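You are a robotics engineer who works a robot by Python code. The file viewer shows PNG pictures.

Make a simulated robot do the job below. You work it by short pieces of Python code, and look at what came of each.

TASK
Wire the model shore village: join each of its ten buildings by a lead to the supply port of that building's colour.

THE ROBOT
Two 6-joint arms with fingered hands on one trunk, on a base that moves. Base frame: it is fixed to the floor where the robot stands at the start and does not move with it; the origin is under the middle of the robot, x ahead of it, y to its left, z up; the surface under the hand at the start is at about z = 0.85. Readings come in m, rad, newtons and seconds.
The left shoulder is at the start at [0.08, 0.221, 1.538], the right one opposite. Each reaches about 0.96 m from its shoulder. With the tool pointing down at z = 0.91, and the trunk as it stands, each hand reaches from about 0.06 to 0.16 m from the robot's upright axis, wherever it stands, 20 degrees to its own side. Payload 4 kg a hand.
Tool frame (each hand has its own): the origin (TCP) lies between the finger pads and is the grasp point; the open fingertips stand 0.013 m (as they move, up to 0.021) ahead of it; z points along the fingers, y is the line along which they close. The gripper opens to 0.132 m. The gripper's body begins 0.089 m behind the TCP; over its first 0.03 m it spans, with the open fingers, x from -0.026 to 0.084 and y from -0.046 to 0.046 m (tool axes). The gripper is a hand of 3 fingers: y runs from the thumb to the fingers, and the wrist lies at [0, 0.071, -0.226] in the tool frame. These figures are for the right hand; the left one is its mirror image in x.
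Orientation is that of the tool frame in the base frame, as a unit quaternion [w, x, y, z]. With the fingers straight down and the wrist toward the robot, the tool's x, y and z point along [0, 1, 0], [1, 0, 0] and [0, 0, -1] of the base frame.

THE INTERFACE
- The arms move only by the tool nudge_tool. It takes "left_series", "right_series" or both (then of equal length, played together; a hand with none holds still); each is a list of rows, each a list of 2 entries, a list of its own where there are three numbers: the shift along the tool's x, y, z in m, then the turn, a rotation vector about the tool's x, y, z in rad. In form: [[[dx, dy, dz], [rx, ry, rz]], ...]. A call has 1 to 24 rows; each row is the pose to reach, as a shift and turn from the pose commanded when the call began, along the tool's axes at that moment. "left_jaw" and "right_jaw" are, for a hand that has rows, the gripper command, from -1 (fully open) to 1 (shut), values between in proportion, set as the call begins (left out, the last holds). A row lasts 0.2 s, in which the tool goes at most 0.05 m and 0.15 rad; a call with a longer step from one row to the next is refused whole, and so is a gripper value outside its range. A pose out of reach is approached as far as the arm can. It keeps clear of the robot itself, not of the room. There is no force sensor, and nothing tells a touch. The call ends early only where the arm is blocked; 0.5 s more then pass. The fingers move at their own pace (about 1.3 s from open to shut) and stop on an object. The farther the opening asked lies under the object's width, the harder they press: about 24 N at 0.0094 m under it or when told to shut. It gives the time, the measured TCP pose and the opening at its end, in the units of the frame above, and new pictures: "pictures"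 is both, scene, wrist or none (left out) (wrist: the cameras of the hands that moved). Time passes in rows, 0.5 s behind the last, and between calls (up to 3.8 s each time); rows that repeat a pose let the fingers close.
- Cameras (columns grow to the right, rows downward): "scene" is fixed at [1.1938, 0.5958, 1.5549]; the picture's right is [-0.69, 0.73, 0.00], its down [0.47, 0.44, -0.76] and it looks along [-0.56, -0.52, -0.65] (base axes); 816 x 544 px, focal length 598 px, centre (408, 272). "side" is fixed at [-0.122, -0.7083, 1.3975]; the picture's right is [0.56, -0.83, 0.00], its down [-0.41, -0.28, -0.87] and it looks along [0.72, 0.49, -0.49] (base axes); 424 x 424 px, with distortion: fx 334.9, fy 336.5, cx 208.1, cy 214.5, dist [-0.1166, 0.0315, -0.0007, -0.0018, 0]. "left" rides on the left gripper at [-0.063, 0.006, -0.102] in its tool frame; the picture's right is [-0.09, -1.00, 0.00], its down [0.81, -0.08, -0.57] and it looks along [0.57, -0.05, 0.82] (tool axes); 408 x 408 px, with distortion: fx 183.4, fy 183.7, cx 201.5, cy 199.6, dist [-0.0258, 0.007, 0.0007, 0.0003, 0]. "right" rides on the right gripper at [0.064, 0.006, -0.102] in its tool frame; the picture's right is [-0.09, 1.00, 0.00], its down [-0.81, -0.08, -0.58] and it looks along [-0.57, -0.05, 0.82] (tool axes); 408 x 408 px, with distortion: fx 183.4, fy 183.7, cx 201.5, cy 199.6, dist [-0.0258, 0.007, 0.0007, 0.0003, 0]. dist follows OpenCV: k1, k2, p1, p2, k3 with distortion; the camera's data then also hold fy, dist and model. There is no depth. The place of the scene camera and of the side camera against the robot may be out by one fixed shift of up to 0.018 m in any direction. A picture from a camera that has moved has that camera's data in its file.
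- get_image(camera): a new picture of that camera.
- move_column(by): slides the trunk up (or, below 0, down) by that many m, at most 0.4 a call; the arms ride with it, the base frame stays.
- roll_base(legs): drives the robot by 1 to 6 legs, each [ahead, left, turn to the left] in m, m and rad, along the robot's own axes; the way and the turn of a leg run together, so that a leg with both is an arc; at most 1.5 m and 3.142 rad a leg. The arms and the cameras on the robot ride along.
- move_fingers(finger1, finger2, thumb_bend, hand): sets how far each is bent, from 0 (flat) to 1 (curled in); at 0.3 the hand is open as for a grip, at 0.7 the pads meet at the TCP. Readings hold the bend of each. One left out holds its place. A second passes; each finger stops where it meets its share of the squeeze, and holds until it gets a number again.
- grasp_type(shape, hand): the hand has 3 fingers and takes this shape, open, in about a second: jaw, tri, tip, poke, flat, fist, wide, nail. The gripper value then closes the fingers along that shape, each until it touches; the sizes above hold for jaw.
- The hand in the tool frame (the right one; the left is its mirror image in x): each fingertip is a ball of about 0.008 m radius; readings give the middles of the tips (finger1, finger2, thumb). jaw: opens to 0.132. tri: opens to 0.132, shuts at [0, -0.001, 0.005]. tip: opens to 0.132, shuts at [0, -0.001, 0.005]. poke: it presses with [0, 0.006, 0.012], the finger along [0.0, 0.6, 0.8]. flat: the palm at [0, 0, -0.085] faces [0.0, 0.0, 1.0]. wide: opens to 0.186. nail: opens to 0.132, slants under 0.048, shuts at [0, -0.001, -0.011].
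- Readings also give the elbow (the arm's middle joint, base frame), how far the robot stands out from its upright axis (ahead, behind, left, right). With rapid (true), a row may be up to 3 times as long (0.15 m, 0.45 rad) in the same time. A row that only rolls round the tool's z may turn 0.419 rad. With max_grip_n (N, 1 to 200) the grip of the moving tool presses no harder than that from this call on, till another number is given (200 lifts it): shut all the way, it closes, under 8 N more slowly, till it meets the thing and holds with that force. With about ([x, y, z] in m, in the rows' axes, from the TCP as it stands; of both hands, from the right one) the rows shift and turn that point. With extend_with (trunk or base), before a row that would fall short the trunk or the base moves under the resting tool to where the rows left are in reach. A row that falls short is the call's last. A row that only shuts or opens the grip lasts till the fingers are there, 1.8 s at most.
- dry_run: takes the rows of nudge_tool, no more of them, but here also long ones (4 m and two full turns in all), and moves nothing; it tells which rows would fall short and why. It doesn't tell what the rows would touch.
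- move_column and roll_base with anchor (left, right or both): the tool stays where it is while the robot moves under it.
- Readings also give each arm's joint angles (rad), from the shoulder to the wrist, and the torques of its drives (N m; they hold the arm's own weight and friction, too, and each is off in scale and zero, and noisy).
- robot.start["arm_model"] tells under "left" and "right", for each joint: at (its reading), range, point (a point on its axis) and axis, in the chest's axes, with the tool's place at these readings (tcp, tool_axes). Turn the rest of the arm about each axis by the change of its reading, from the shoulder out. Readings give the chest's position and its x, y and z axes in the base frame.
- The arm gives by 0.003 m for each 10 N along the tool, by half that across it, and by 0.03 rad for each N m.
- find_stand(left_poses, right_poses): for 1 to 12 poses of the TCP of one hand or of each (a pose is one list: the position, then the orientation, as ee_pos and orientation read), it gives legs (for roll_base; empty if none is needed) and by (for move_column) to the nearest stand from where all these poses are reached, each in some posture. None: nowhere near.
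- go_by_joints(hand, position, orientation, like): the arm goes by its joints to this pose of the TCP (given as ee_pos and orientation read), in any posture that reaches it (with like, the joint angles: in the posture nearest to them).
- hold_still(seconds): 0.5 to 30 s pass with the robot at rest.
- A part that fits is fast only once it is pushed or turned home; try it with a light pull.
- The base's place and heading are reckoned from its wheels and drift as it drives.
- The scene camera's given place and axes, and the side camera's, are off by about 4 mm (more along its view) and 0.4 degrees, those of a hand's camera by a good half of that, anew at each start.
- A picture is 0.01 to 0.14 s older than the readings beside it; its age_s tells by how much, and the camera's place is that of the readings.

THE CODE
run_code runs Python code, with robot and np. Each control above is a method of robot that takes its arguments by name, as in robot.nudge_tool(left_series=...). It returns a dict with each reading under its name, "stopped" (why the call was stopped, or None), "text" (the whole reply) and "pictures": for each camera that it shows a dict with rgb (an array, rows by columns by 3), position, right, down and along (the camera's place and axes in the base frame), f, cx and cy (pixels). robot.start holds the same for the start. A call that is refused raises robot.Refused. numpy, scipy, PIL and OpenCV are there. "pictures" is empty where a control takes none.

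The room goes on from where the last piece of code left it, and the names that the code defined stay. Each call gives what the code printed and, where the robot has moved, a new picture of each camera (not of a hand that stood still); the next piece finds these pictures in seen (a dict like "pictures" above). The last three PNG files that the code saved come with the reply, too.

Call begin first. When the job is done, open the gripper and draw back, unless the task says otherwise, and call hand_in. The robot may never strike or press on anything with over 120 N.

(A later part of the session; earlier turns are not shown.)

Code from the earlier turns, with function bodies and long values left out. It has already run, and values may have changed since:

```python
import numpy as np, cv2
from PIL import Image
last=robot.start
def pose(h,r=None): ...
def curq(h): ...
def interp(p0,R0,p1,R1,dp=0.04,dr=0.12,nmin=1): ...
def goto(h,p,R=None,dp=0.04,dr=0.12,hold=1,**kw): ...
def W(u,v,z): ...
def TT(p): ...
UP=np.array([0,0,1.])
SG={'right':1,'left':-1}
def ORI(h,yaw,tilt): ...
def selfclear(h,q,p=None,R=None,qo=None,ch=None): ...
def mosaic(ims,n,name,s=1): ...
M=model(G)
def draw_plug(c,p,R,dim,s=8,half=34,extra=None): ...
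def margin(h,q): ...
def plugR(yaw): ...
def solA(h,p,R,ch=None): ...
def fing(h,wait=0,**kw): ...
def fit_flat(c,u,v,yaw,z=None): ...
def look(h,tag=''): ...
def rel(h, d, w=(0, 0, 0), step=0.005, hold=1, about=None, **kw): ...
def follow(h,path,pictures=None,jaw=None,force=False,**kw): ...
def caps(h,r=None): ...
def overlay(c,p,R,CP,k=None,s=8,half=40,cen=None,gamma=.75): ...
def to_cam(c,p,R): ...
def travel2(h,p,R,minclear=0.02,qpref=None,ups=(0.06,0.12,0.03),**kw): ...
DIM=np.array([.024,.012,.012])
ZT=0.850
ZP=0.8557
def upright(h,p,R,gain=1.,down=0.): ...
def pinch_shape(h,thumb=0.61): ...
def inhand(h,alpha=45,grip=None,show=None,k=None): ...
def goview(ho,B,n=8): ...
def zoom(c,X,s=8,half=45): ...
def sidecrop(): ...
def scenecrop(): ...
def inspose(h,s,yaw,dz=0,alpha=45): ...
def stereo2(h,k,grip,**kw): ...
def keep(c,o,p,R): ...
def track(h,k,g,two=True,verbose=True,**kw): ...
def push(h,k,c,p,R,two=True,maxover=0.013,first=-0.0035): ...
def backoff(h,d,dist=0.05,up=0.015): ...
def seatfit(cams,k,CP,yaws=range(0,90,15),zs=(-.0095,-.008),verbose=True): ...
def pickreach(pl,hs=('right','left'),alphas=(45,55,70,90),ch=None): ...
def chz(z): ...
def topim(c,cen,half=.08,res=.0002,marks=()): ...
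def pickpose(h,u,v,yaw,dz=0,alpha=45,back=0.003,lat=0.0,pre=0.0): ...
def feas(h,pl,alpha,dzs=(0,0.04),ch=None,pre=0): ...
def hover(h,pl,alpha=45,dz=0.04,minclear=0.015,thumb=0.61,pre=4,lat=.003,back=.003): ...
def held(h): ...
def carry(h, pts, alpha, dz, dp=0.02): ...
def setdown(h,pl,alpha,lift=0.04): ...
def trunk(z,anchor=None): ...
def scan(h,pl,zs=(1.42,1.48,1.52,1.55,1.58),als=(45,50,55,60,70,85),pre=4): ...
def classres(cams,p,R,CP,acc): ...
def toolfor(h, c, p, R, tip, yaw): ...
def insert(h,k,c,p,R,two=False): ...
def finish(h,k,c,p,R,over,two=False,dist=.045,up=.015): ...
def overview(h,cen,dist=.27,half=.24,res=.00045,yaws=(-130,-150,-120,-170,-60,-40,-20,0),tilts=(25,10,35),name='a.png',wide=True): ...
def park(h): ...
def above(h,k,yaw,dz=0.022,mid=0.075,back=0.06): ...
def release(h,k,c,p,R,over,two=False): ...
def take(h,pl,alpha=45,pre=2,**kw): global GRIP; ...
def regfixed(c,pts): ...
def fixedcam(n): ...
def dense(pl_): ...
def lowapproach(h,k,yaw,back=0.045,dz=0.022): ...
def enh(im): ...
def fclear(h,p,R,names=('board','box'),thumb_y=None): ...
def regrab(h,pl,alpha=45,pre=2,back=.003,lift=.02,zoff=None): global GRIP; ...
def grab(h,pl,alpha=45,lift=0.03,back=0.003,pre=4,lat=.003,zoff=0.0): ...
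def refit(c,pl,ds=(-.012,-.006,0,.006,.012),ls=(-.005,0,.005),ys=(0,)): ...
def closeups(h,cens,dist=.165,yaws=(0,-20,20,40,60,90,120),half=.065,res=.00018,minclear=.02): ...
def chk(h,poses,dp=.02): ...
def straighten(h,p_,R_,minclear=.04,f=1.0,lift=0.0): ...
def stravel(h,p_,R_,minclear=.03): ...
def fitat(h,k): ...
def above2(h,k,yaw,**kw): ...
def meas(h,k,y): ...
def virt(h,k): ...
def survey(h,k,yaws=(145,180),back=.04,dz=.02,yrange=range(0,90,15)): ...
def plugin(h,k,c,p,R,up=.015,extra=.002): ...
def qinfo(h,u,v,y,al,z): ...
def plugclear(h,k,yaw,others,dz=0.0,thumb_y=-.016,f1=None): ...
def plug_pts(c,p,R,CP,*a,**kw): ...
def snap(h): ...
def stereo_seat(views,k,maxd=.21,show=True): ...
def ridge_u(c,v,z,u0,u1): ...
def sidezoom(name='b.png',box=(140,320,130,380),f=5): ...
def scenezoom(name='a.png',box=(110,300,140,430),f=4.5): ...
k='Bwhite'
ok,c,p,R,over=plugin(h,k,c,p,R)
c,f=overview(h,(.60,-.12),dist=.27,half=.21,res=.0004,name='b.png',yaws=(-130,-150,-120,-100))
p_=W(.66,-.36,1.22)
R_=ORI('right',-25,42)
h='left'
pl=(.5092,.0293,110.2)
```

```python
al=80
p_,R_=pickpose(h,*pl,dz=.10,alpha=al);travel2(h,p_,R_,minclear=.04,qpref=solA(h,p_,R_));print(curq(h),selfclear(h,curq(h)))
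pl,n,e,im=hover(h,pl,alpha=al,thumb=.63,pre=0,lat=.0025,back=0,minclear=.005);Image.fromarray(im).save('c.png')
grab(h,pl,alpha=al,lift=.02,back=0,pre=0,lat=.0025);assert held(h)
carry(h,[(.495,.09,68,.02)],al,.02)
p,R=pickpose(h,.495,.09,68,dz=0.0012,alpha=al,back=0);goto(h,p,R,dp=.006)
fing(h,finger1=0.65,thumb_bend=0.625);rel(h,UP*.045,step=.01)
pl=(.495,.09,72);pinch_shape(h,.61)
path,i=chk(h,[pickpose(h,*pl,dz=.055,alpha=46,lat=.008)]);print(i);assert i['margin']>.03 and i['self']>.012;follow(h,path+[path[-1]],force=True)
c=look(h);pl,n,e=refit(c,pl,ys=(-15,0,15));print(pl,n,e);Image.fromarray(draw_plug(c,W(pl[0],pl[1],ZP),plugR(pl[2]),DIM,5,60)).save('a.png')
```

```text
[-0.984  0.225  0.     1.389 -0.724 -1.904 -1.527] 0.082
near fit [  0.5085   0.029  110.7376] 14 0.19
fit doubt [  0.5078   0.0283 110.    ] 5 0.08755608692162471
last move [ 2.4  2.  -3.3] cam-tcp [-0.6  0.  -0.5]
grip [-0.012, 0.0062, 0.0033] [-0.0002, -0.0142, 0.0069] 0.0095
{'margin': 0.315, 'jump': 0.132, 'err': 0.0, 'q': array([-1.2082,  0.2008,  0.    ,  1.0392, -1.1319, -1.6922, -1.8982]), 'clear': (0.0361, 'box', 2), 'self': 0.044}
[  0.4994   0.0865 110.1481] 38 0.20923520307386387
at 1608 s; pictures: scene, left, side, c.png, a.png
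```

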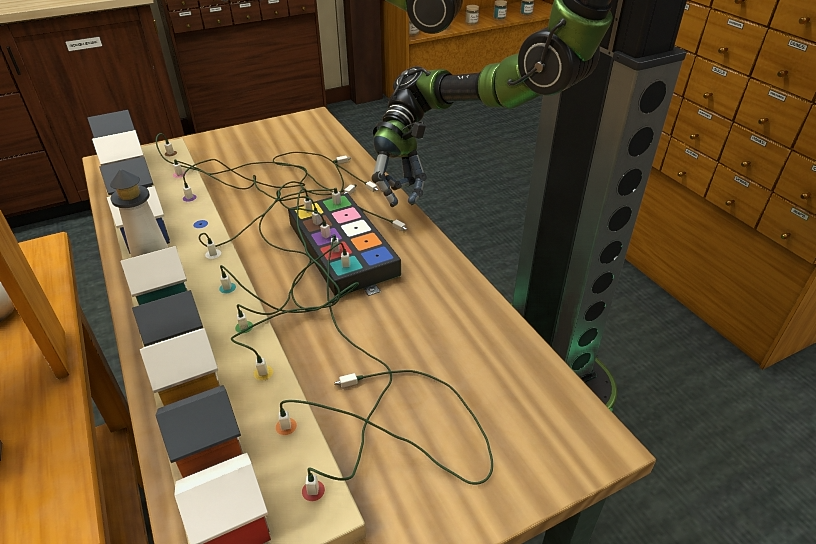

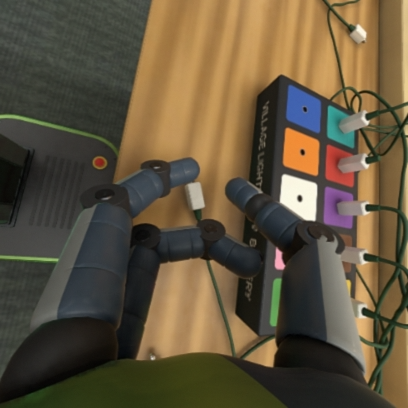

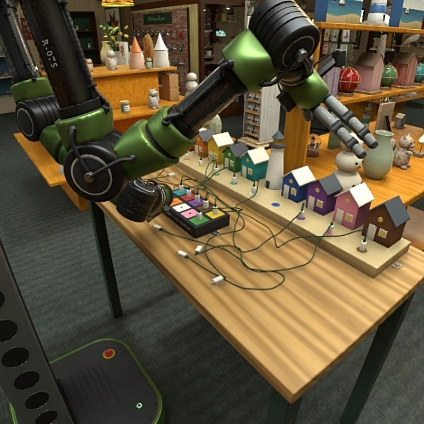

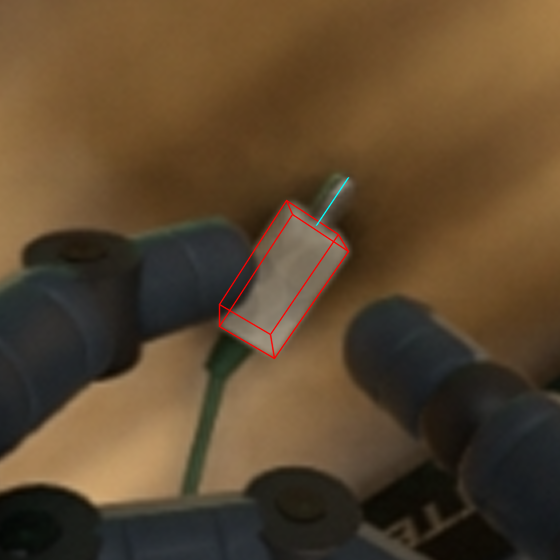

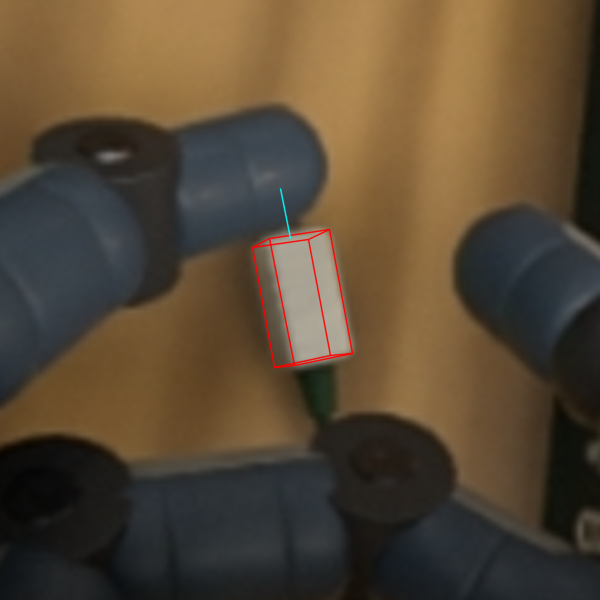

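```python
import inspect
c=look('left')
Image.fromarray(cv2.resize(c['rgb'],None,fx=2,fy=2,interpolation=cv2.INTER_CUBIC)).save('a.png')
scenezoom()
print(pose('left'),last['left_joints'] if 'left_joints' in last else last.keys())
```

```text
(array([ 0.4857, -0.0857,  0.913 ]), array([[-0.0054, -0.9183,  0.3959],
       [-0.7765,  0.2533,  0.5769],
       [-0.63  , -0.3043, -0.7145]])) dict_keys(['stopped', 'text', 't', 'left_ee_pos', 'left_orientation', 'left_grip_width', 'left_shape', 'left_bend', 'left_fingertips', 'left_joint angles', 'left_joint torques', 'left_elbow', 'right_ee_pos', 'right_orientation', 'right_grip_width', 'right_shape', 'right_bend', 'right_fingertips', 'right_joint angles', 'right_joint torques', 'right_elbow', "left joints allow a turn about the tool's z of", 'trunk travel left (down, up)', 'robot x, y, heading', 'stands out', 'chest position', 'chest axes', 'pictures'])
at 1608 s; pictures: a.png
```

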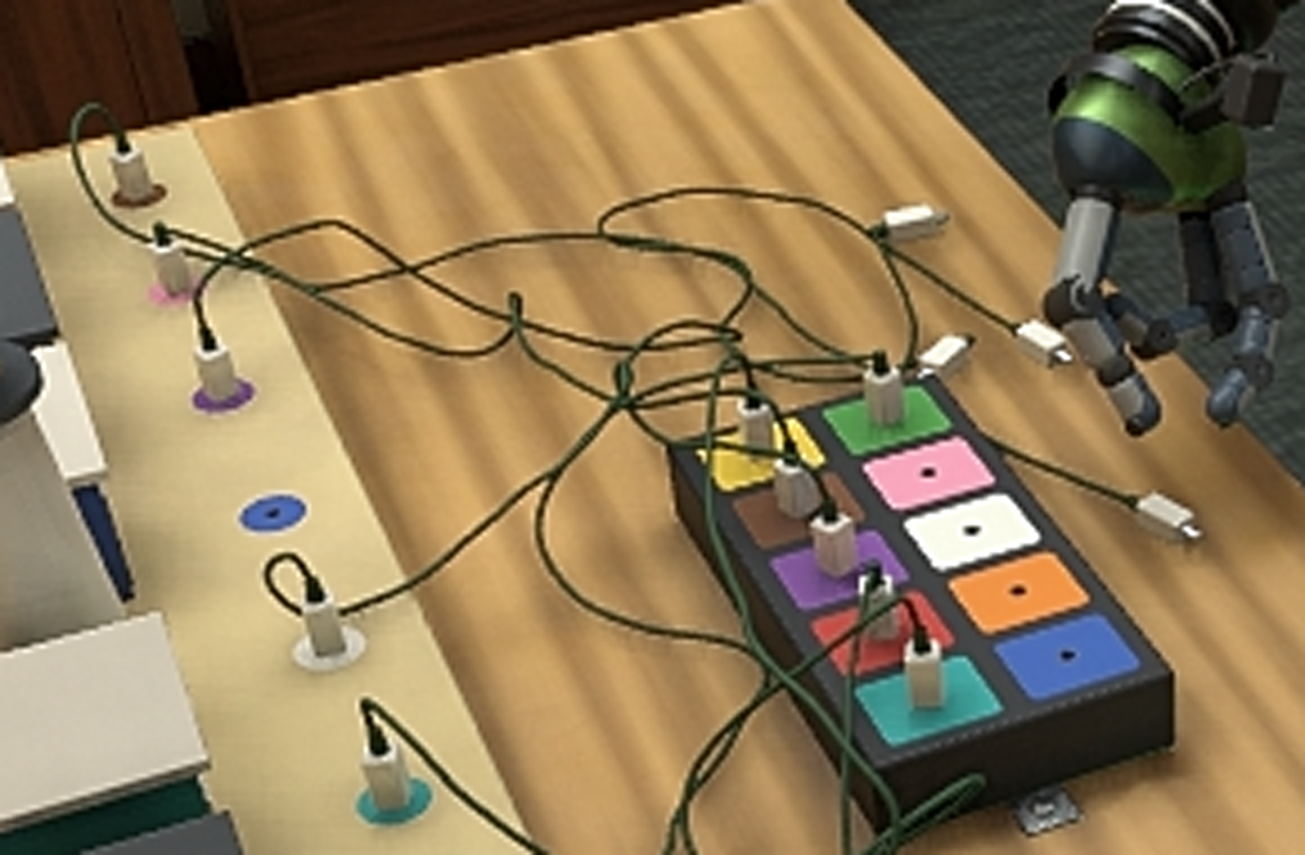

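```python
Image.fromarray(cv2.resize(c['rgb'],None,fx=2,fy=2,interpolation=cv2.INTER_CUBIC)).save('a.png')
pl,n,e=refit(c,(0.4994,0.0865,110),ys=(-10,0,10));print(pl,n,e)
print(last['trunk travel left (down, up)'],last['chest position'])
for pre in (2,8,12,16):
    print('pre',pre);scan('left',pl,zs=(1.5,1.54,1.56,1.58,1.6),als=(45,48,50,55,60,70,85),pre=pre)
print('right');scan('right',pl,zs=(1.5,1.54,1.56,1.58),als=(45,48,50,55,60,70,85),pre=2)
print(SG)
```

```text
[  0.4995   0.0864 110.5692] 38 0.2014271527106491
[-0.813, 0.027] [0.1766, 0.0407, 1.5604]
pre 2
1.5 [-9.0, -0.03, -0.03, -0.02, 0.0, 0.06, 0.19]
1.54 [-9.0, -9.0, -9.0, 0.08, 0.09, 0.14, 0.28]
1.56 [-9.0, -9.0, -9.0, -9.0, 0.14, 0.19, 0.32]
1.58 [-9.0, -9.0, -9.0, -9.0, -9.0, 0.24, 0.37]
1.6 [-9.0, -9.0, -9.0, -9.0, -9.0, 0.29, 0.42]
pre 8
1.5 [0.01, 0.01, 0.02, 0.03, 0.05, 0.11, 0.25]
1.54 [-9.0, -9.0, -9.0, 0.12, 0.14, 0.2, 0.34]
1.56 [-9.0, -9.0, -9.0, 0.14, 0.19, 0.24, 0.38]
1.58 [-9.0, -9.0, -9.0, -9.0, 0.24, 0.29, 0.43]
1.6 [-9.0, -9.0, -9.0, -9.0, -9.0, 0.34, 0.48]
pre 12
1.5 [0.04, 0.04, 0.05, 0.06, 0.09, 0.15, 0.29]
1.54 [-9.0, -9.0, 0.14, 0.15, 0.17, 0.23, 0.38]
1.56 [-9.0, -9.0, -9.0, 0.2, 0.22, 0.28, 0.42]
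1.58 [-9.0, -9.0, -9.0, -9.0, 0.27, 0.32, 0.47]
1.6 [-9.0, -9.0, -9.0, -9.0, -9.0, 0.37, 0.52]
pre 16
1.5 [0.07, 0.07, 0.08, 0.1, 0.13, 0.19, 0.33]
1.54 [-9.0, -9.0, 0.17, 0.18, 0.2, 0.27, 0.42]
1.56 [-9.0, -9.0, -9.0, 0.23, 0.25, 0.31, 0.46]
1.58 [-9.0, -9.0, -9.0, -9.0, 0.3, 0.36, 0.51]
1.6 [-9.0, -9.0, -9.0, -9.0, -9.0, 0.41, 0.56]
right
1.5 [-0.28, -0.27, -0.27, -0.25, -0.24, -0.22, -0.2]
1.54 [-0.2, -0.19, -0.18, -0.17, -0.15, -0.13, -0.1]
1.56 [-0.15, -0.14, -0.14, -0.12, -0.11, -0.08, -0.04]
1.58 [-0.09, -0.09, -0.08, -0.07, -0.05, -0.02, 0.01]
{'right': 1, 'left': -1}
at 1608 s; pictures: a.png
```

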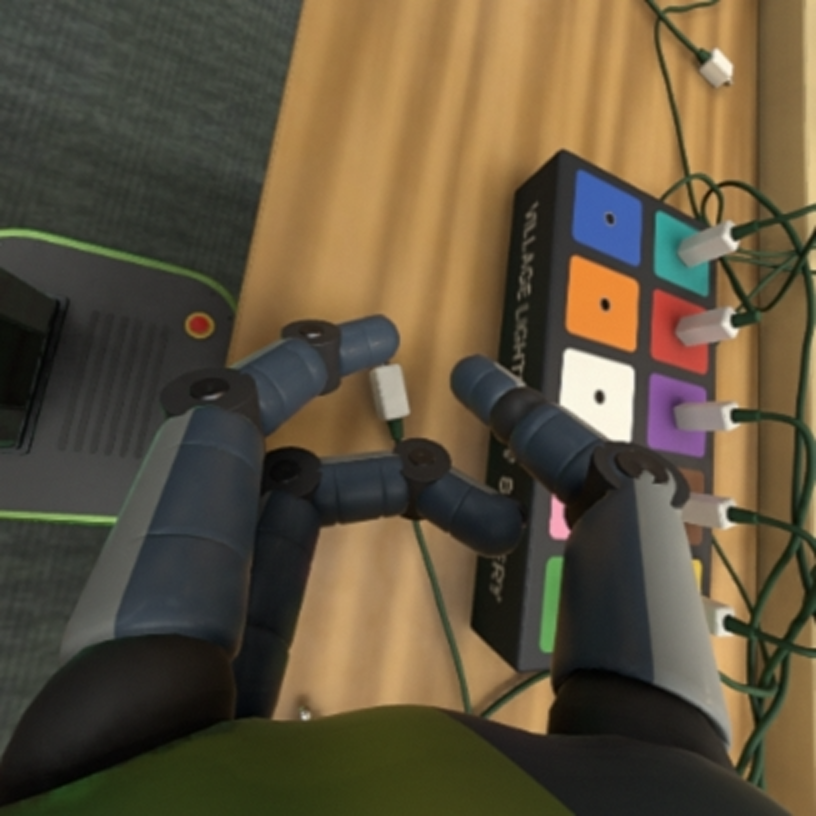

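```python
for (u,v) in [(0.4995,0.0864),(0.50,0.11),(0.50,0.13),(0.515,0.11),(0.48,0.11)]:
    for y in (100,105,110):
        print(u,v,y,[qinfo('left',u,v,y,46,z) for z in (1.48,1.5,1.51,1.52,1.53,1.54)])
p,R=pickpose('left',0.4995,0.0864,105,alpha=46,back=0);q=solA('left',p,R,chz(1.51));print(q)
print([j['range'] for j in robot.start['arm_model']['left']['joints']] if 'joints' in robot.start['arm_model']['left'] else robot.start['arm_model']['left'])
```

```text
0.4995 0.0864 100 [' 0.07(-1.71)', ' 0.14(-1.62)', ' 0.18(-1.55)', '      --    ', '      --    ', '      --    ']
0.4995 0.0864 105 [' 0.05(-1.65)', ' 0.13(-1.54)', '      --    ', '      --    ', '      --    ', '      --    ']
0.4995 0.0864 110 [' 0.03(-1.58)', ' 0.11(-1.38)', '      --    ', '      --    ', '      --    ', '      --    ']
0.5 0.11 100 [' 0.07(-1.77)', ' 0.12(-1.69)', ' 0.15(-1.64)', ' 0.18(-1.59)', ' 0.23(-1.52)', '      --    ']
0.5 0.11 105 [' 0.03(-1.72)', ' 0.09(-1.63)', ' 0.13(-1.58)', ' 0.18(-1.51)', '      --    ', '      --    ']
0.5 0.11 110 [' 0.00(-1.66)', ' 0.07(-1.57)', ' 0.12(-1.50)', '      --    ', '      --    ', '      --    ']
0.5 0.13 100 [' 0.07(-1.81)', ' 0.11(-1.74)', ' 0.14(-1.70)', ' 0.16(-1.65)', ' 0.20(-1.60)', ' 0.24(-1.54)']
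0.5 0.13 105 [' 0.03(-1.76)', ' 0.08(-1.68)', ' 0.11(-1.64)', ' 0.14(-1.59)', ' 0.18(-1.54)', ' 0.25(-1.44)']
0.5 0.13 110 ['-0.00(-1.71)', ' 0.05(-1.63)', ' 0.08(-1.58)', ' 0.13(-1.53)', ' 0.19(-1.45)', '      --    ']
0.515 0.11 100 [' 0.10(-1.77)', ' 0.15(-1.68)', ' 0.18(-1.63)', ' 0.22(-1.57)', '      --    ', '      --    ']
0.515 0.11 105 [' 0.06(-1.71)', ' 0.13(-1.62)', ' 0.17(-1.55)', '      --    ', '      --    ', '      --    ']
0.515 0.11 110 [' 0.04(-1.65)', ' 0.12(-1.54)', ' 0.14(-1.40)', '      --    ', '      --    ', '      --    ']
0.48 0.11 100 [' 0.03(-1.77)', ' 0.07(-1.69)', ' 0.10(-1.65)', ' 0.13(-1.61)', ' 0.17(-1.55)', ' 0.22(-1.48)']
0.48 0.11 105 ['-0.01(-1.72)', ' 0.04(-1.64)', ' 0.08(-1.59)', ' 0.11(-1.54)', ' 0.17(-1.48)', '      --    ']
0.48 0.11 110 ['-0.04(-1.66)', ' 0.02(-1.58)', ' 0.06(-1.53)', ' 0.11(-1.47)', ' 0.10(-1.33)', '      --    ']
None
{'at': [0.0, 0.63931, 0.0, 0.99013, -0.00017, -1.82474, -0.00052], 'range': [[-1.8675, 1.8675], [-1.15192, 2.16421], [0.0, 0.0], [0.03491, 2.56563], [-2.86234, 2.86234], [-2.00713, 2.00713], [-3.00197, 3.00197]], 'point': [[0.0737, 0.2207, 0.1041], [0.0741, 0.2207, 0.0004], [0.1416, 0.2207, -0.0896], [0.3294, 0.2207, -0.2769], [0.441, 0.2207, -0.3079], [0.6731, 0.2207, -0.2934], [0.6598, 0.2207, -0.3621]], 'axis': [[-0.0038, -0.0001, 1.0], [0.0, -1.0, -0.0001], [0.0, 0.0, 0.0], [0.0, -1.0, -0.0001], [-0.998, 0.0001, -0.0625], [0.0, -1.0, -0.0002], [0.1903, -0.0002, 0.9817]], 'slides': [False, False, False, False, False, False, False], 'tcp': [0.7207, 0.2207, -0.5249], 'tool_axes': [[0.0006, 1.0, 0.0001], [0.8744, -0.0006, 0.4852], [0.4852, -0.0002, -0.8744]]}
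at 1608 s; pictures: none, as the robot has not moved
```

```python
h='left'
for pre in (6,8,10):
  for z,dz in((1.56,.075),(1.5,.015),(1.5,0.003),(1.5,0),(1.5,.03)):
    p,R=pickpose(h,*pl,dz=dz,alpha=46,pre=pre,lat=.003);q=solA(h,p,R,chz(z))
    print(pre,z,dz,None if q is None else (q.round(2),round(margin(h,q),3)),fclear(h,p,R))
p,R=pickpose(h,*pl,dz=.075,alpha=46,pre=8,lat=.003);path,i=chk(h,[(p,R)]);print(i,curq(h))
```

```text
6 1.56 0.075 (array([-1.02,  0.51,  0.  ,  0.62, -0.92, -1.94, -1.62]), 0.064) {'board': (0.2653, 8), 'box': (0.0529, 6)}
6 1.5 0.015 (array([-1.02,  0.51,  0.  ,  0.62, -0.92, -1.94, -1.62]), 0.064) {'board': (0.252, 8), 'box': (0.0164, 7)}
6 1.5 0.003 (array([-1.02,  0.57,  0.  ,  0.49, -0.9 , -1.89, -1.55]), 0.115) {'board': (0.251, 8), 'box': (0.009, 8)}
6 1.5 0 (array([-1.02,  0.58,  0.  ,  0.44, -0.89, -1.87, -1.53]), 0.132) {'board': (0.2508, 8), 'box': (0.0075, 8)}
6 1.5 0.03 (array([-1.02,  0.47,  0.  ,  0.74, -0.95, -1.99, -1.69]), 0.017) {'board': (0.2541, 8), 'box': (0.0243, 7)}
8 1.56 0.075 (array([-1.03,  0.49,  0.  ,  0.66, -0.94, -1.94, -1.65]), 0.072) {'board': (0.2656, 8), 'box': (0.0527, 6)}
8 1.5 0.015 (array([-1.03,  0.49,  0.  ,  0.66, -0.94, -1.94, -1.65]), 0.072) {'board': (0.2524, 8), 'box': (0.0165, 7)}
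8 1.5 0.003 (array([-1.03,  0.54,  0.  ,  0.54, -0.92, -1.89, -1.58]), 0.117) {'board': (0.2513, 8), 'box': (0.0093, 8)}
8 1.5 0 (array([-1.03,  0.55,  0.  ,  0.5 , -0.91, -1.88, -1.56]), 0.131) {'board': (0.2511, 8), 'box': (0.0078, 8)}
8 1.5 0.03 (array([-1.03,  0.45,  0.  ,  0.77, -0.96, -1.98, -1.71]), 0.028) {'board': (0.2545, 8), 'box': (0.0243, 7)}
10 1.56 0.075 (array([-1.04,  0.47,  0.  ,  0.69, -0.96, -1.93, -1.67]), 0.082) {'board': (0.266, 8), 'box': (0.0525, 6)}
10 1.5 0.015 (array([-1.04,  0.47,  0.  ,  0.69, -0.96, -1.93, -1.67]), 0.082) {'board': (0.2528, 8), 'box': (0.0167, 7)}
10 1.5 0.003 (array([-1.04,  0.51,  0.  ,  0.58, -0.94, -1.88, -1.61]), 0.122) {'board': (0.2517, 8), 'box': (0.0096, 8)}
10 1.5 0 (array([-1.04,  0.52,  0.  ,  0.55, -0.93, -1.87, -1.6 ]), 0.135) {'board': (0.2515, 8), 'box': (0.0081, 8)}
10 1.5 0.03 (array([-1.04,  0.44,  0.  ,  0.8 , -0.98, -1.97, -1.74]), 0.041) {'board': (0.2549, 8), 'box': (0.0243, 7)}
{'margin': 0.07, 'jump': 0.07, 'err': 0.0, 'q': array([-1.0329,  0.4857,  0.    ,  0.6682, -0.9388, -1.9374, -1.6492]), 'clear': (0.0481, 'box', 2), 'self': 0.047} [-1.218  0.197  0.     1.044 -1.136 -1.703 -1.894]
at 1608 s; pictures: none, as the robot has not moved
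```

```python
follow(h,path+[path[-1]],force=True)
trunk(1.53);c=look(h);print(fit_flat(c,*pl),TT(pose(h)[0]))
trunk(1.50)
p,R=pickpose(h,*pl,dz=.015,alpha=46,pre=8,lat=.003);print((TT(p-pose(h)[0])*1000).round(1));goto(h,p,R,dp=.008)
c=look(h);pl2,n,e=fit_flat(c,*pl);print(pl2,n,e)
Image.fromarray(draw_plug(c,W(pl2[0],pl2[1],ZP),plugR(pl2[2]),DIM,4,70)).save('c.png')
```

```text
(array([  0.4992,   0.0862, 111.3509]), 27, 0.11002464875783342) [0.5014 0.0766 0.9038]
[-1.2 -1.8 -0.8]
[  0.4994   0.0872 111.1119] 38 0.1338182288965453
at 1613 s; pictures: scene, right, left, side, c.png
```

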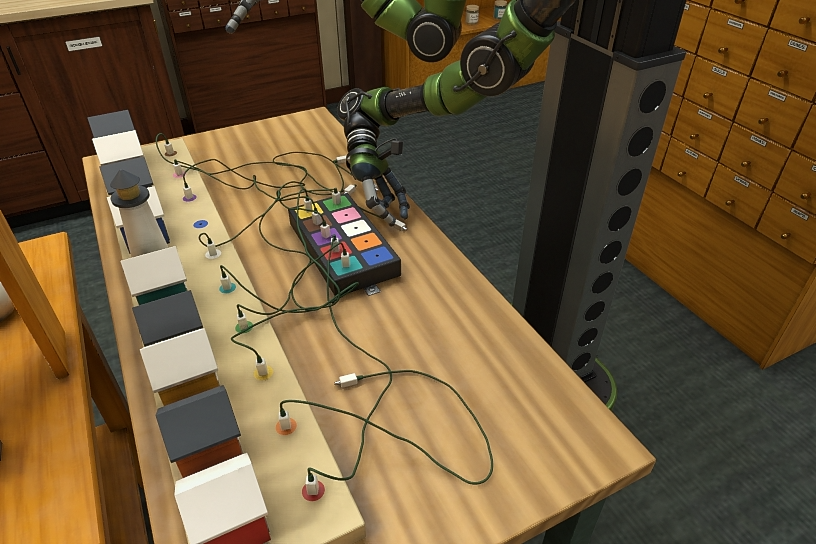

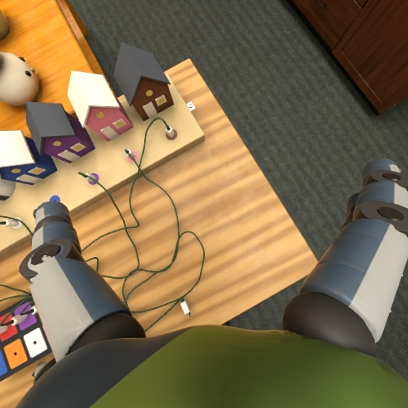

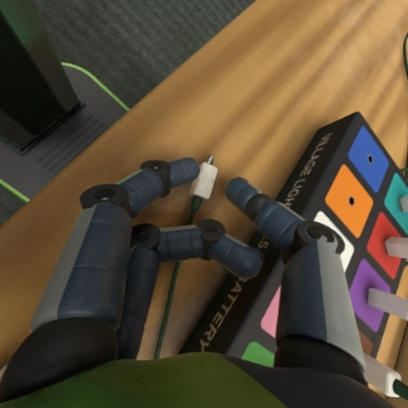

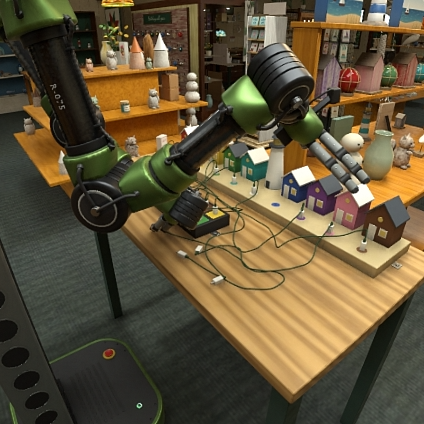

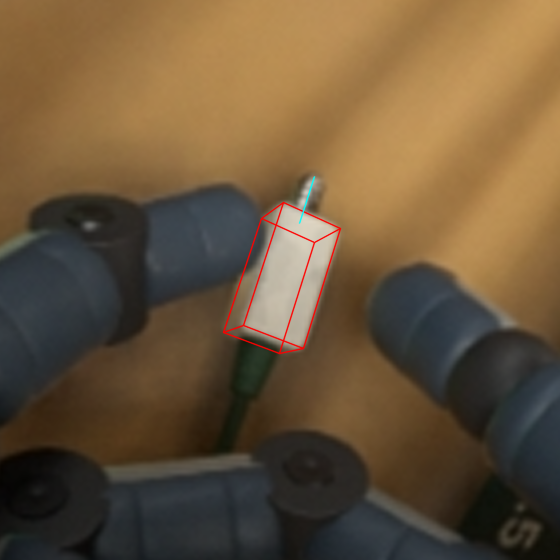

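```python
pl=grab(h,pl2,alpha=46,pre=7,lift=.016);print(held(h))
trunk(1.55)
c,p,R,inf=inhand(h,46);GRIP=to_cam(c,p,R);mosaic([overlay(c,p,R,caps(h),None,7,40,cen=p)],1,'c.png')
print(TT(p),TT(R[:,0]))
```

```text
last move [ 2.4 -0.1 -3.1] cam-tcp [ 0.2 -0.1 -0.9]
grip [-0.0127, 0.0136, 0.0061] [0.0002, -0.0085, 0.0049] 0.0092
True
inhand [-0.0014  0.0004 -0.0016  0.0148 -0.0435  0.0605] score 0.70 [104] tilt [-15.3827  55.1303]
[0.4976 0.0836 0.9172] [-0.2685  0.9622  0.0456]
at 1620 s; pictures: scene, right, left, side, c.png
```

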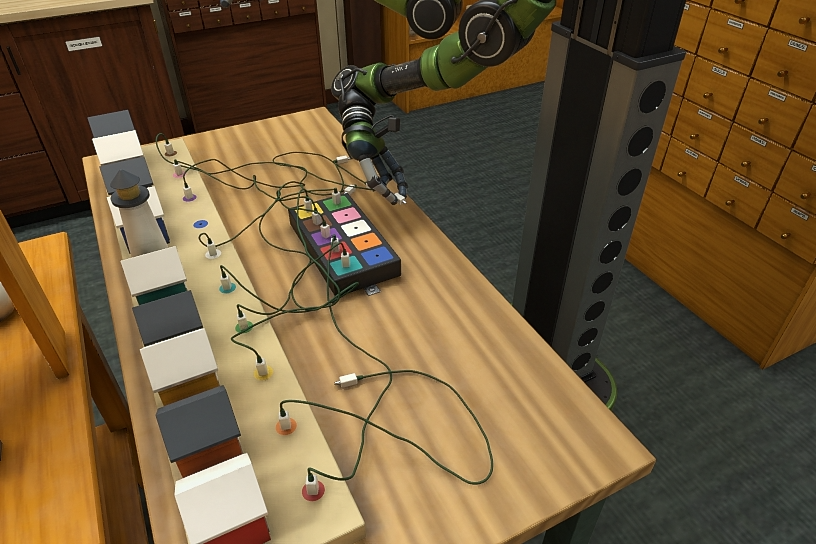

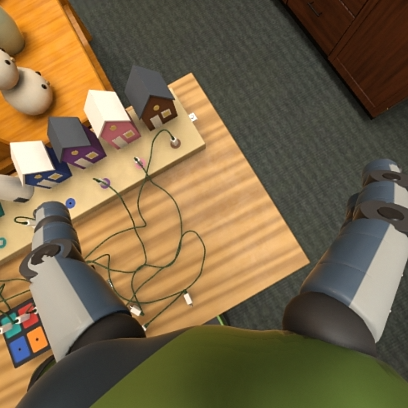

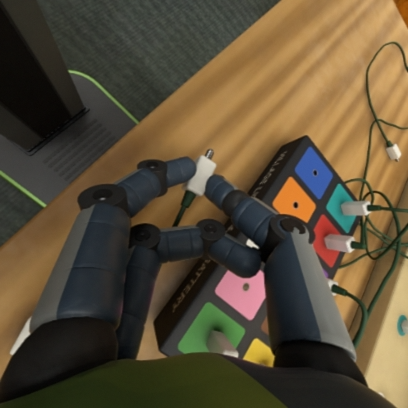

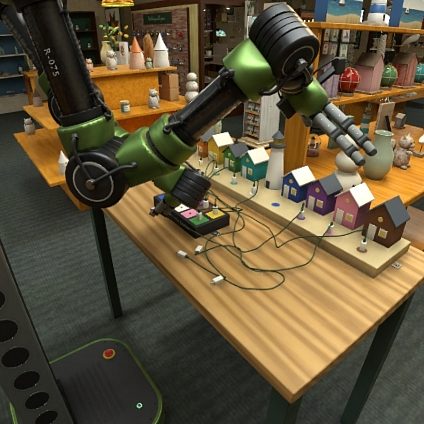

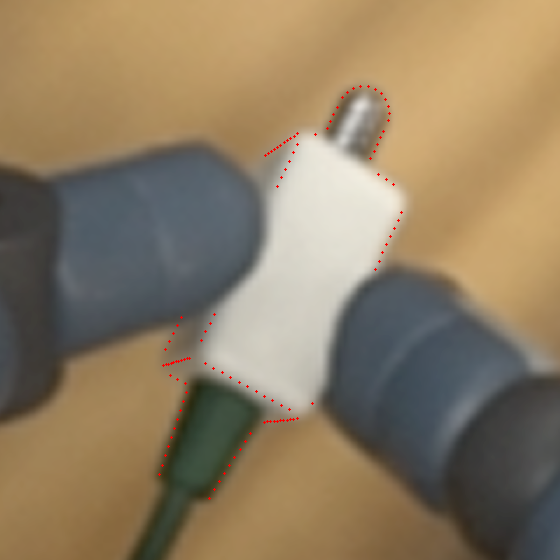

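```python
k='Ppink'
for y in (150,160,170,180,190): print(y,plugclear(h,k,y,['Pgreen','Pyellow','Pbrown','Ppurple']),[ (lambda q: None if q is None else round(margin(h,q),2))(solA(h,*inspose(h,M[k],y,dz=dz))) for dz in (0,.05,.15,.25)])
print(TT(M[k]),TT(pose(h)[0]),curq(h))
p,R=inspose(h,W(.60,0.03,ZT),160,dz=.22)
for f_ in (1,.7,.4,0):
    path,i=straighten(h,p,R,.03,f=f_);print(f_,i,np.array([TT(a[0]) for a in path[::3]]).round(3).tolist())
```

```text
150 {'Pgreen': 8.7, 'Pyellow': 56.7, 'Pbrown': 37.5, 'Ppurple': 43.8} [np.float64(0.39), np.float64(0.44), 0.35, 0.11]
160 {'Pgreen': 3.3, 'Pyellow': 52.7, 'Pbrown': 40.4, 'Ppurple': 46.8} [0.55, 0.44, 0.21, -0.01]
170 {'Pgreen': -1.1, 'Pyellow': 48.8, 'Pbrown': 43.3, 'Ppurple': 49.0} [0.42, 0.3, 0.08, -0.13]
180 {'Pgreen': -3.4, 'Pyellow': 44.5, 'Pbrown': 44.4, 'Ppurple': 51.5} [0.3, 0.18, -0.04, -0.24]
190 {'Pgreen': -4.6, 'Pyellow': 38.7, 'Pbrown': 40.4, 'Ppurple': 54.2} [0.21, 0.08, -0.15, -0.35]
[0.5963 0.0514 0.8908] [0.5055 0.0768 0.922 ] [-1.028  0.489  0.     0.67  -0.93  -1.955 -1.637]
Traceback (most recent call last):
  File "code211", line 6, in <module>
    path,i=straighten(h,p,R,.03,f=f_);print(f_,i,np.array([TT(a[0]) for a in path[::3]]).round(3).tolist())
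           ~~~~~~~~~~^^^^^^^^^^^^^^^^
  File "code141", line 2, in straighten
    _,nm,pa,i=plan(h,p_,R_,minclear,qpref=solA(h,p_,R_));p0=pose(h)[0];n=len(pa)
              ~~~~^^^^^^^^^^^^^^^^^^^^^^^^^^^^^^^^^^^^^^
  File "code21", line 36, in plan
    raise RuntimeError('no path: '+str(inf))
RuntimeError: no path: [('slerp', 15, {'margin': -0.058, 'jump': 0.178, 'err': 0.0, 'q': array([-0.9116,  0.0053,  0.    ,  1.9764, -0.7281, -1.8738, -0.5696]), 'clear': (0.0506, 'box', 2), 'self': 0.094}), ('joint', 74, {'margin': 0.104, 'jump': 0.068, 'err': 0.0, 'q': array([-0.9114,  0.0054,  0.    ,  1.9762,  2.4136,  1.8737,  2.5722]), 'clear': (-0.0147, 'table', 2), 'self': 0.038}), ('joint', 15, {'margin': 0.058, 'jump': 0.087, 'err': 0.0, 'q': array([-0.9116,  0.0053,  0.    ,  1.9764, -0.7281, -1.8738, -0.5696]), 'clear': (0.0264, 'box', 2), 'self': 0.088})]
at 1620 s; pictures: none, as the robot has not moved
```

```python
p1,R1=inspose(h,W(.53,0.07,ZT),125,dz=.10);p1,R1b=p1,interp(*pose(h),*inspose(h,W(.53,0.07,ZT),130,dz=.10),.02,.1)
for z in (1.55,1.58):
  for tgt in [(.64,0.0,150,.2),(.65,-.02,145,.2),(.65,-.02,140,.22)]:
    q=solA(h,*inspose(h,W(tgt[0],tgt[1],ZT),tgt[2],dz=tgt[3]),chz(z));print(z,tgt,margin(h,q),q.round(2))
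trunk(1.58)
p,R=inspose(h,W(.65,-.02,ZT),143,dz=.2)
for f_ in (1,.7,.4,0):
    try:
        path,i=straighten(h,p,R,.03,f=f_);print(f_,i,np.array([TT(a[0]) for a in path[::3]]).round(3).tolist())
    except RuntimeError as e: print(e)
```

```text
1.55 (0.64, 0.0, 150, 0.2) 0.339494328558797 [-0.84  0.08  0.    1.83 -0.66 -1.67 -0.7 ]
1.55 (0.65, -0.02, 145, 0.2) 0.40181899641993235 [-0.83  0.11  0.    1.79 -0.64 -1.61 -0.77]
1.55 (0.65, -0.02, 140, 0.22) 0.414737338315432 [-0.8   0.11  0.    1.85 -0.6  -1.59 -0.89]
1.58 (0.64, 0.0, 150, 0.2) 0.40720785227995426 [-0.84  0.06  0.    1.76 -0.66 -1.6  -0.65]
1.58 (0.65, -0.02, 145, 0.2) 0.4704131120471011 [-0.83  0.1   0.    1.71 -0.64 -1.54 -0.72]
1.58 (0.65, -0.02, 140, 0.22) 0.48521546799574566 [-0.8   0.09  0.    1.78 -0.6  -1.52 -0.85]
1 {'margin': 0.037, 'jump': 0.161, 'err': 0.0, 'q': array([-0.8168,  0.0877,  0.    ,  1.7282, -0.6232, -1.5131, -0.7568]), 'clear': (0.0708, 'box', 2), 'self': 0.094} [[0.515, 0.071, 0.961], [0.546, 0.05, 0.987], [0.578, 0.03, 1.012], [0.61, 0.009, 1.038], [0.642, -0.011, 1.063]]
0.7 {'margin': 0.037, 'jump': 0.161, 'err': 0.0, 'q': array([-0.8168,  0.0877,  0.    ,  1.7282, -0.6232, -1.5131, -0.7568]), 'clear': (0.0708, 'box', 2), 'self': 0.094} [[0.515, 0.071, 0.961], [0.546, 0.05, 0.987], [0.578, 0.03, 1.012], [0.61, 0.009, 1.038], [0.642, -0.011, 1.063]]
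0.4 {'margin': 0.037, 'jump': 0.161, 'err': 0.0, 'q': array([-0.8168,  0.0877,  0.    ,  1.7282, -0.6232, -1.5131, -0.7568]), 'clear': (0.0708, 'box', 2), 'self': 0.094} [[0.515, 0.071, 0.961], [0.546, 0.05, 0.987], [0.578, 0.03, 1.012], [0.61, 0.009, 1.038], [0.642, -0.011, 1.063]]
0 {'margin': 0.037, 'jump': 0.161, 'err': 0.0, 'q': array([-0.8168,  0.0877,  0.    ,  1.7282, -0.6232, -1.5131, -0.7568]), 'clear': (0.0708, 'box', 2), 'self': 0.094} [[0.515, 0.071, 0.961], [0.546, 0.05, 0.987], [0.578, 0.03, 1.012], [0.61, 0.009, 1.038], [0.642, -0.011, 1.063]]
at 1622 s; pictures: scene, right, left, side
```

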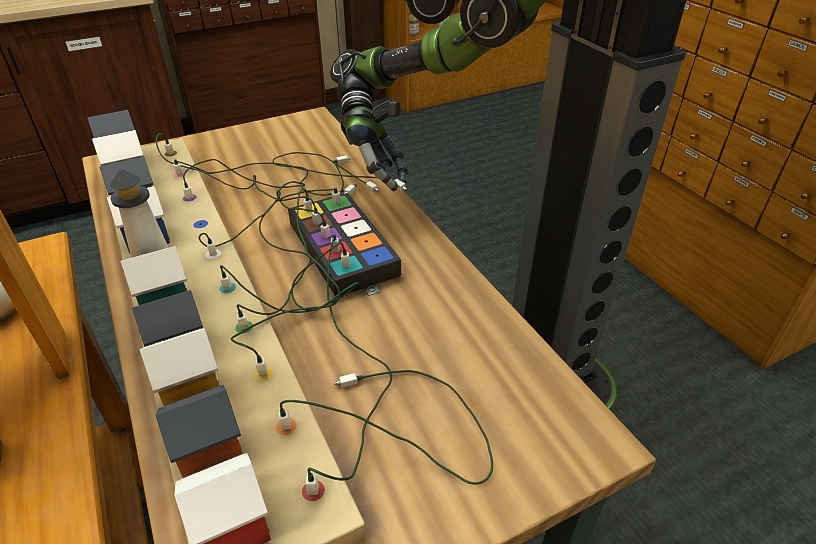

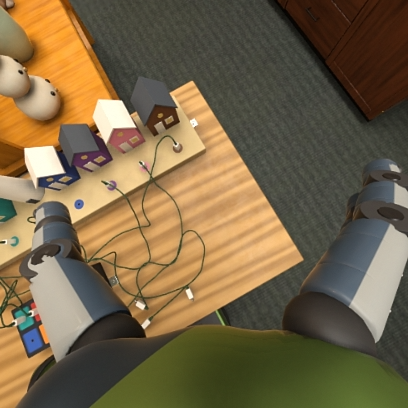

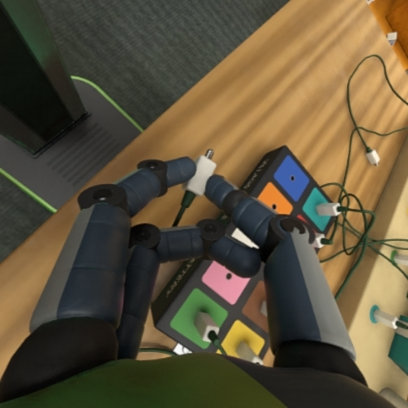

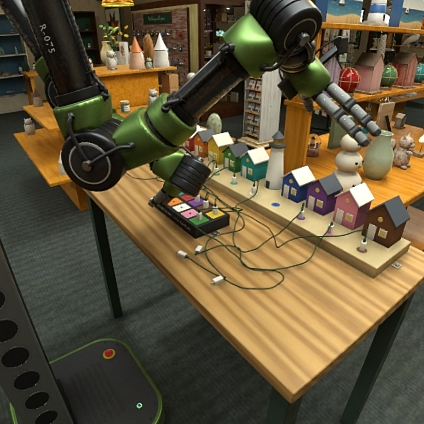

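```python
follow(h,path+[path[-1]],force=True);print(held(h),last[h+'_grip_width'])
scenezoom();sidezoom()
```

```text
True 0.0092
at 1625 s; pictures: scene, left, side, a.png, b.png
```

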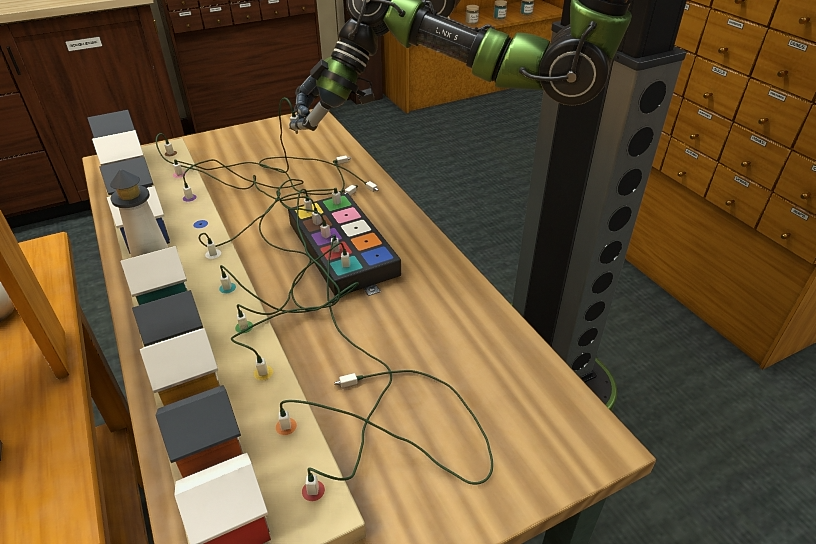

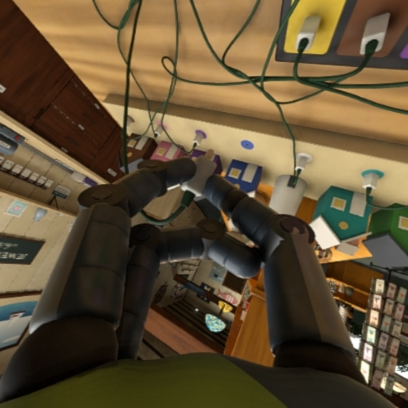

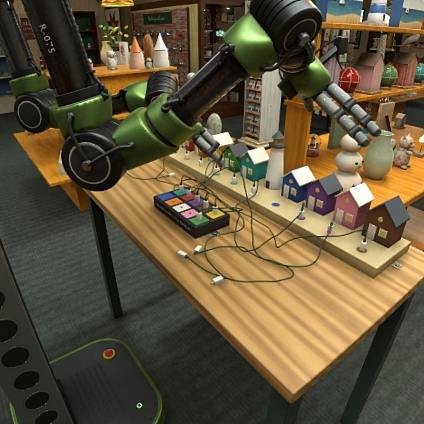

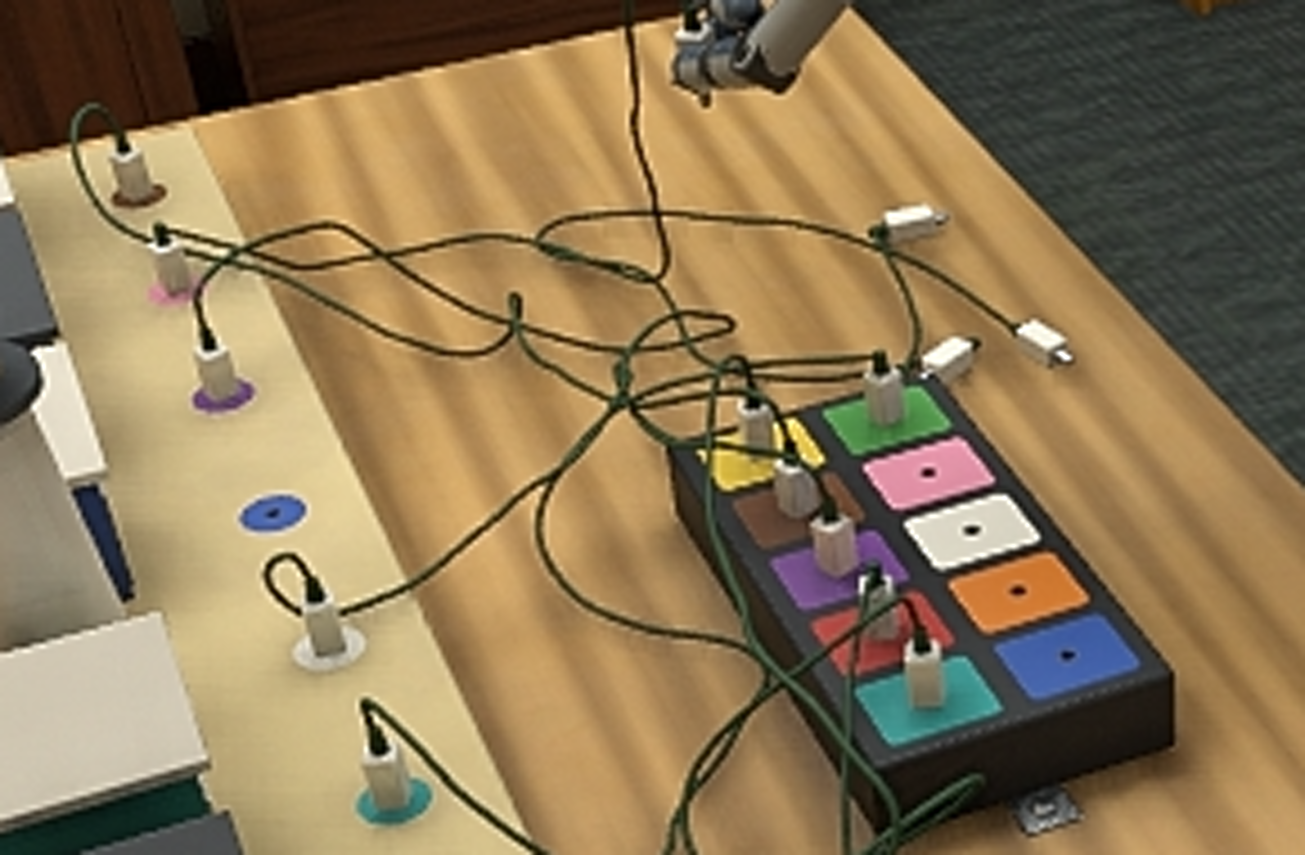

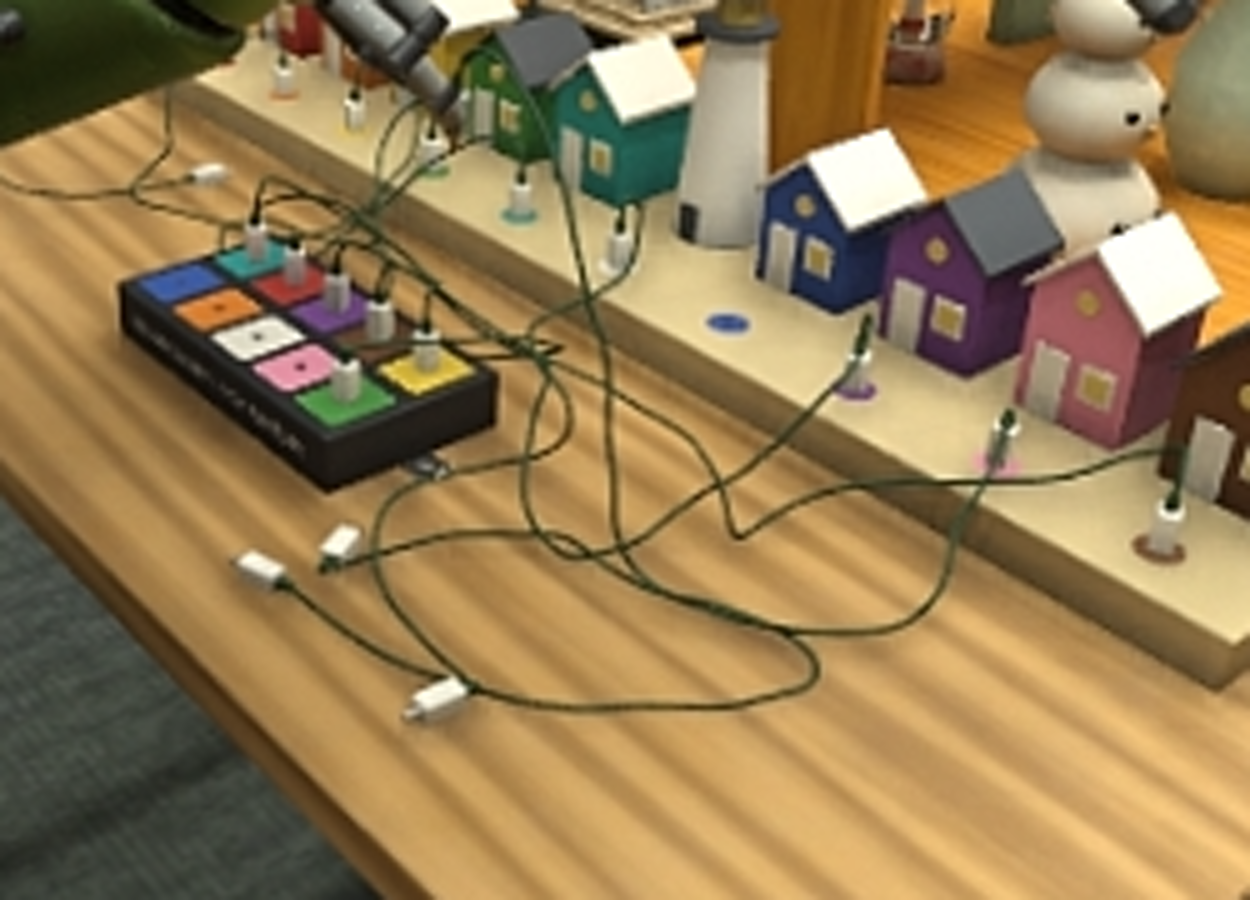

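```python
path,i=chk(h,[inspose(h,M[k],150,dz=.09),inspose(h,M[k],150,dz=.02)]);print(i)
assert i['margin']>.05
follow(h,path+[path[-1]],force=True)
c,p,R,inf=fitat(h,k);sidezoom()
```

```text
{'margin': np.float64(0.392), 'jump': 0.063, 'err': 0.0, 'q': array([-0.8323, -0.1021,  0.    ,  1.5304, -0.691 , -1.2891, -0.4067]), 'clear': (0.0255, 'box', 0), 'self': 0.149}
inhand [-0.0001  0.0006  0.0014 -0.0078  0.0546 -0.026 ] score 0.63 [96] tilt [-0.373   0.1803]
tip [ 3.7356 -5.0328 11.812 ] from pick fit [ 3.7021 -5.1543 11.508 ] [-3.814   0.5557]
at 1627 s; pictures: scene, left, side, a.png, b.png
```

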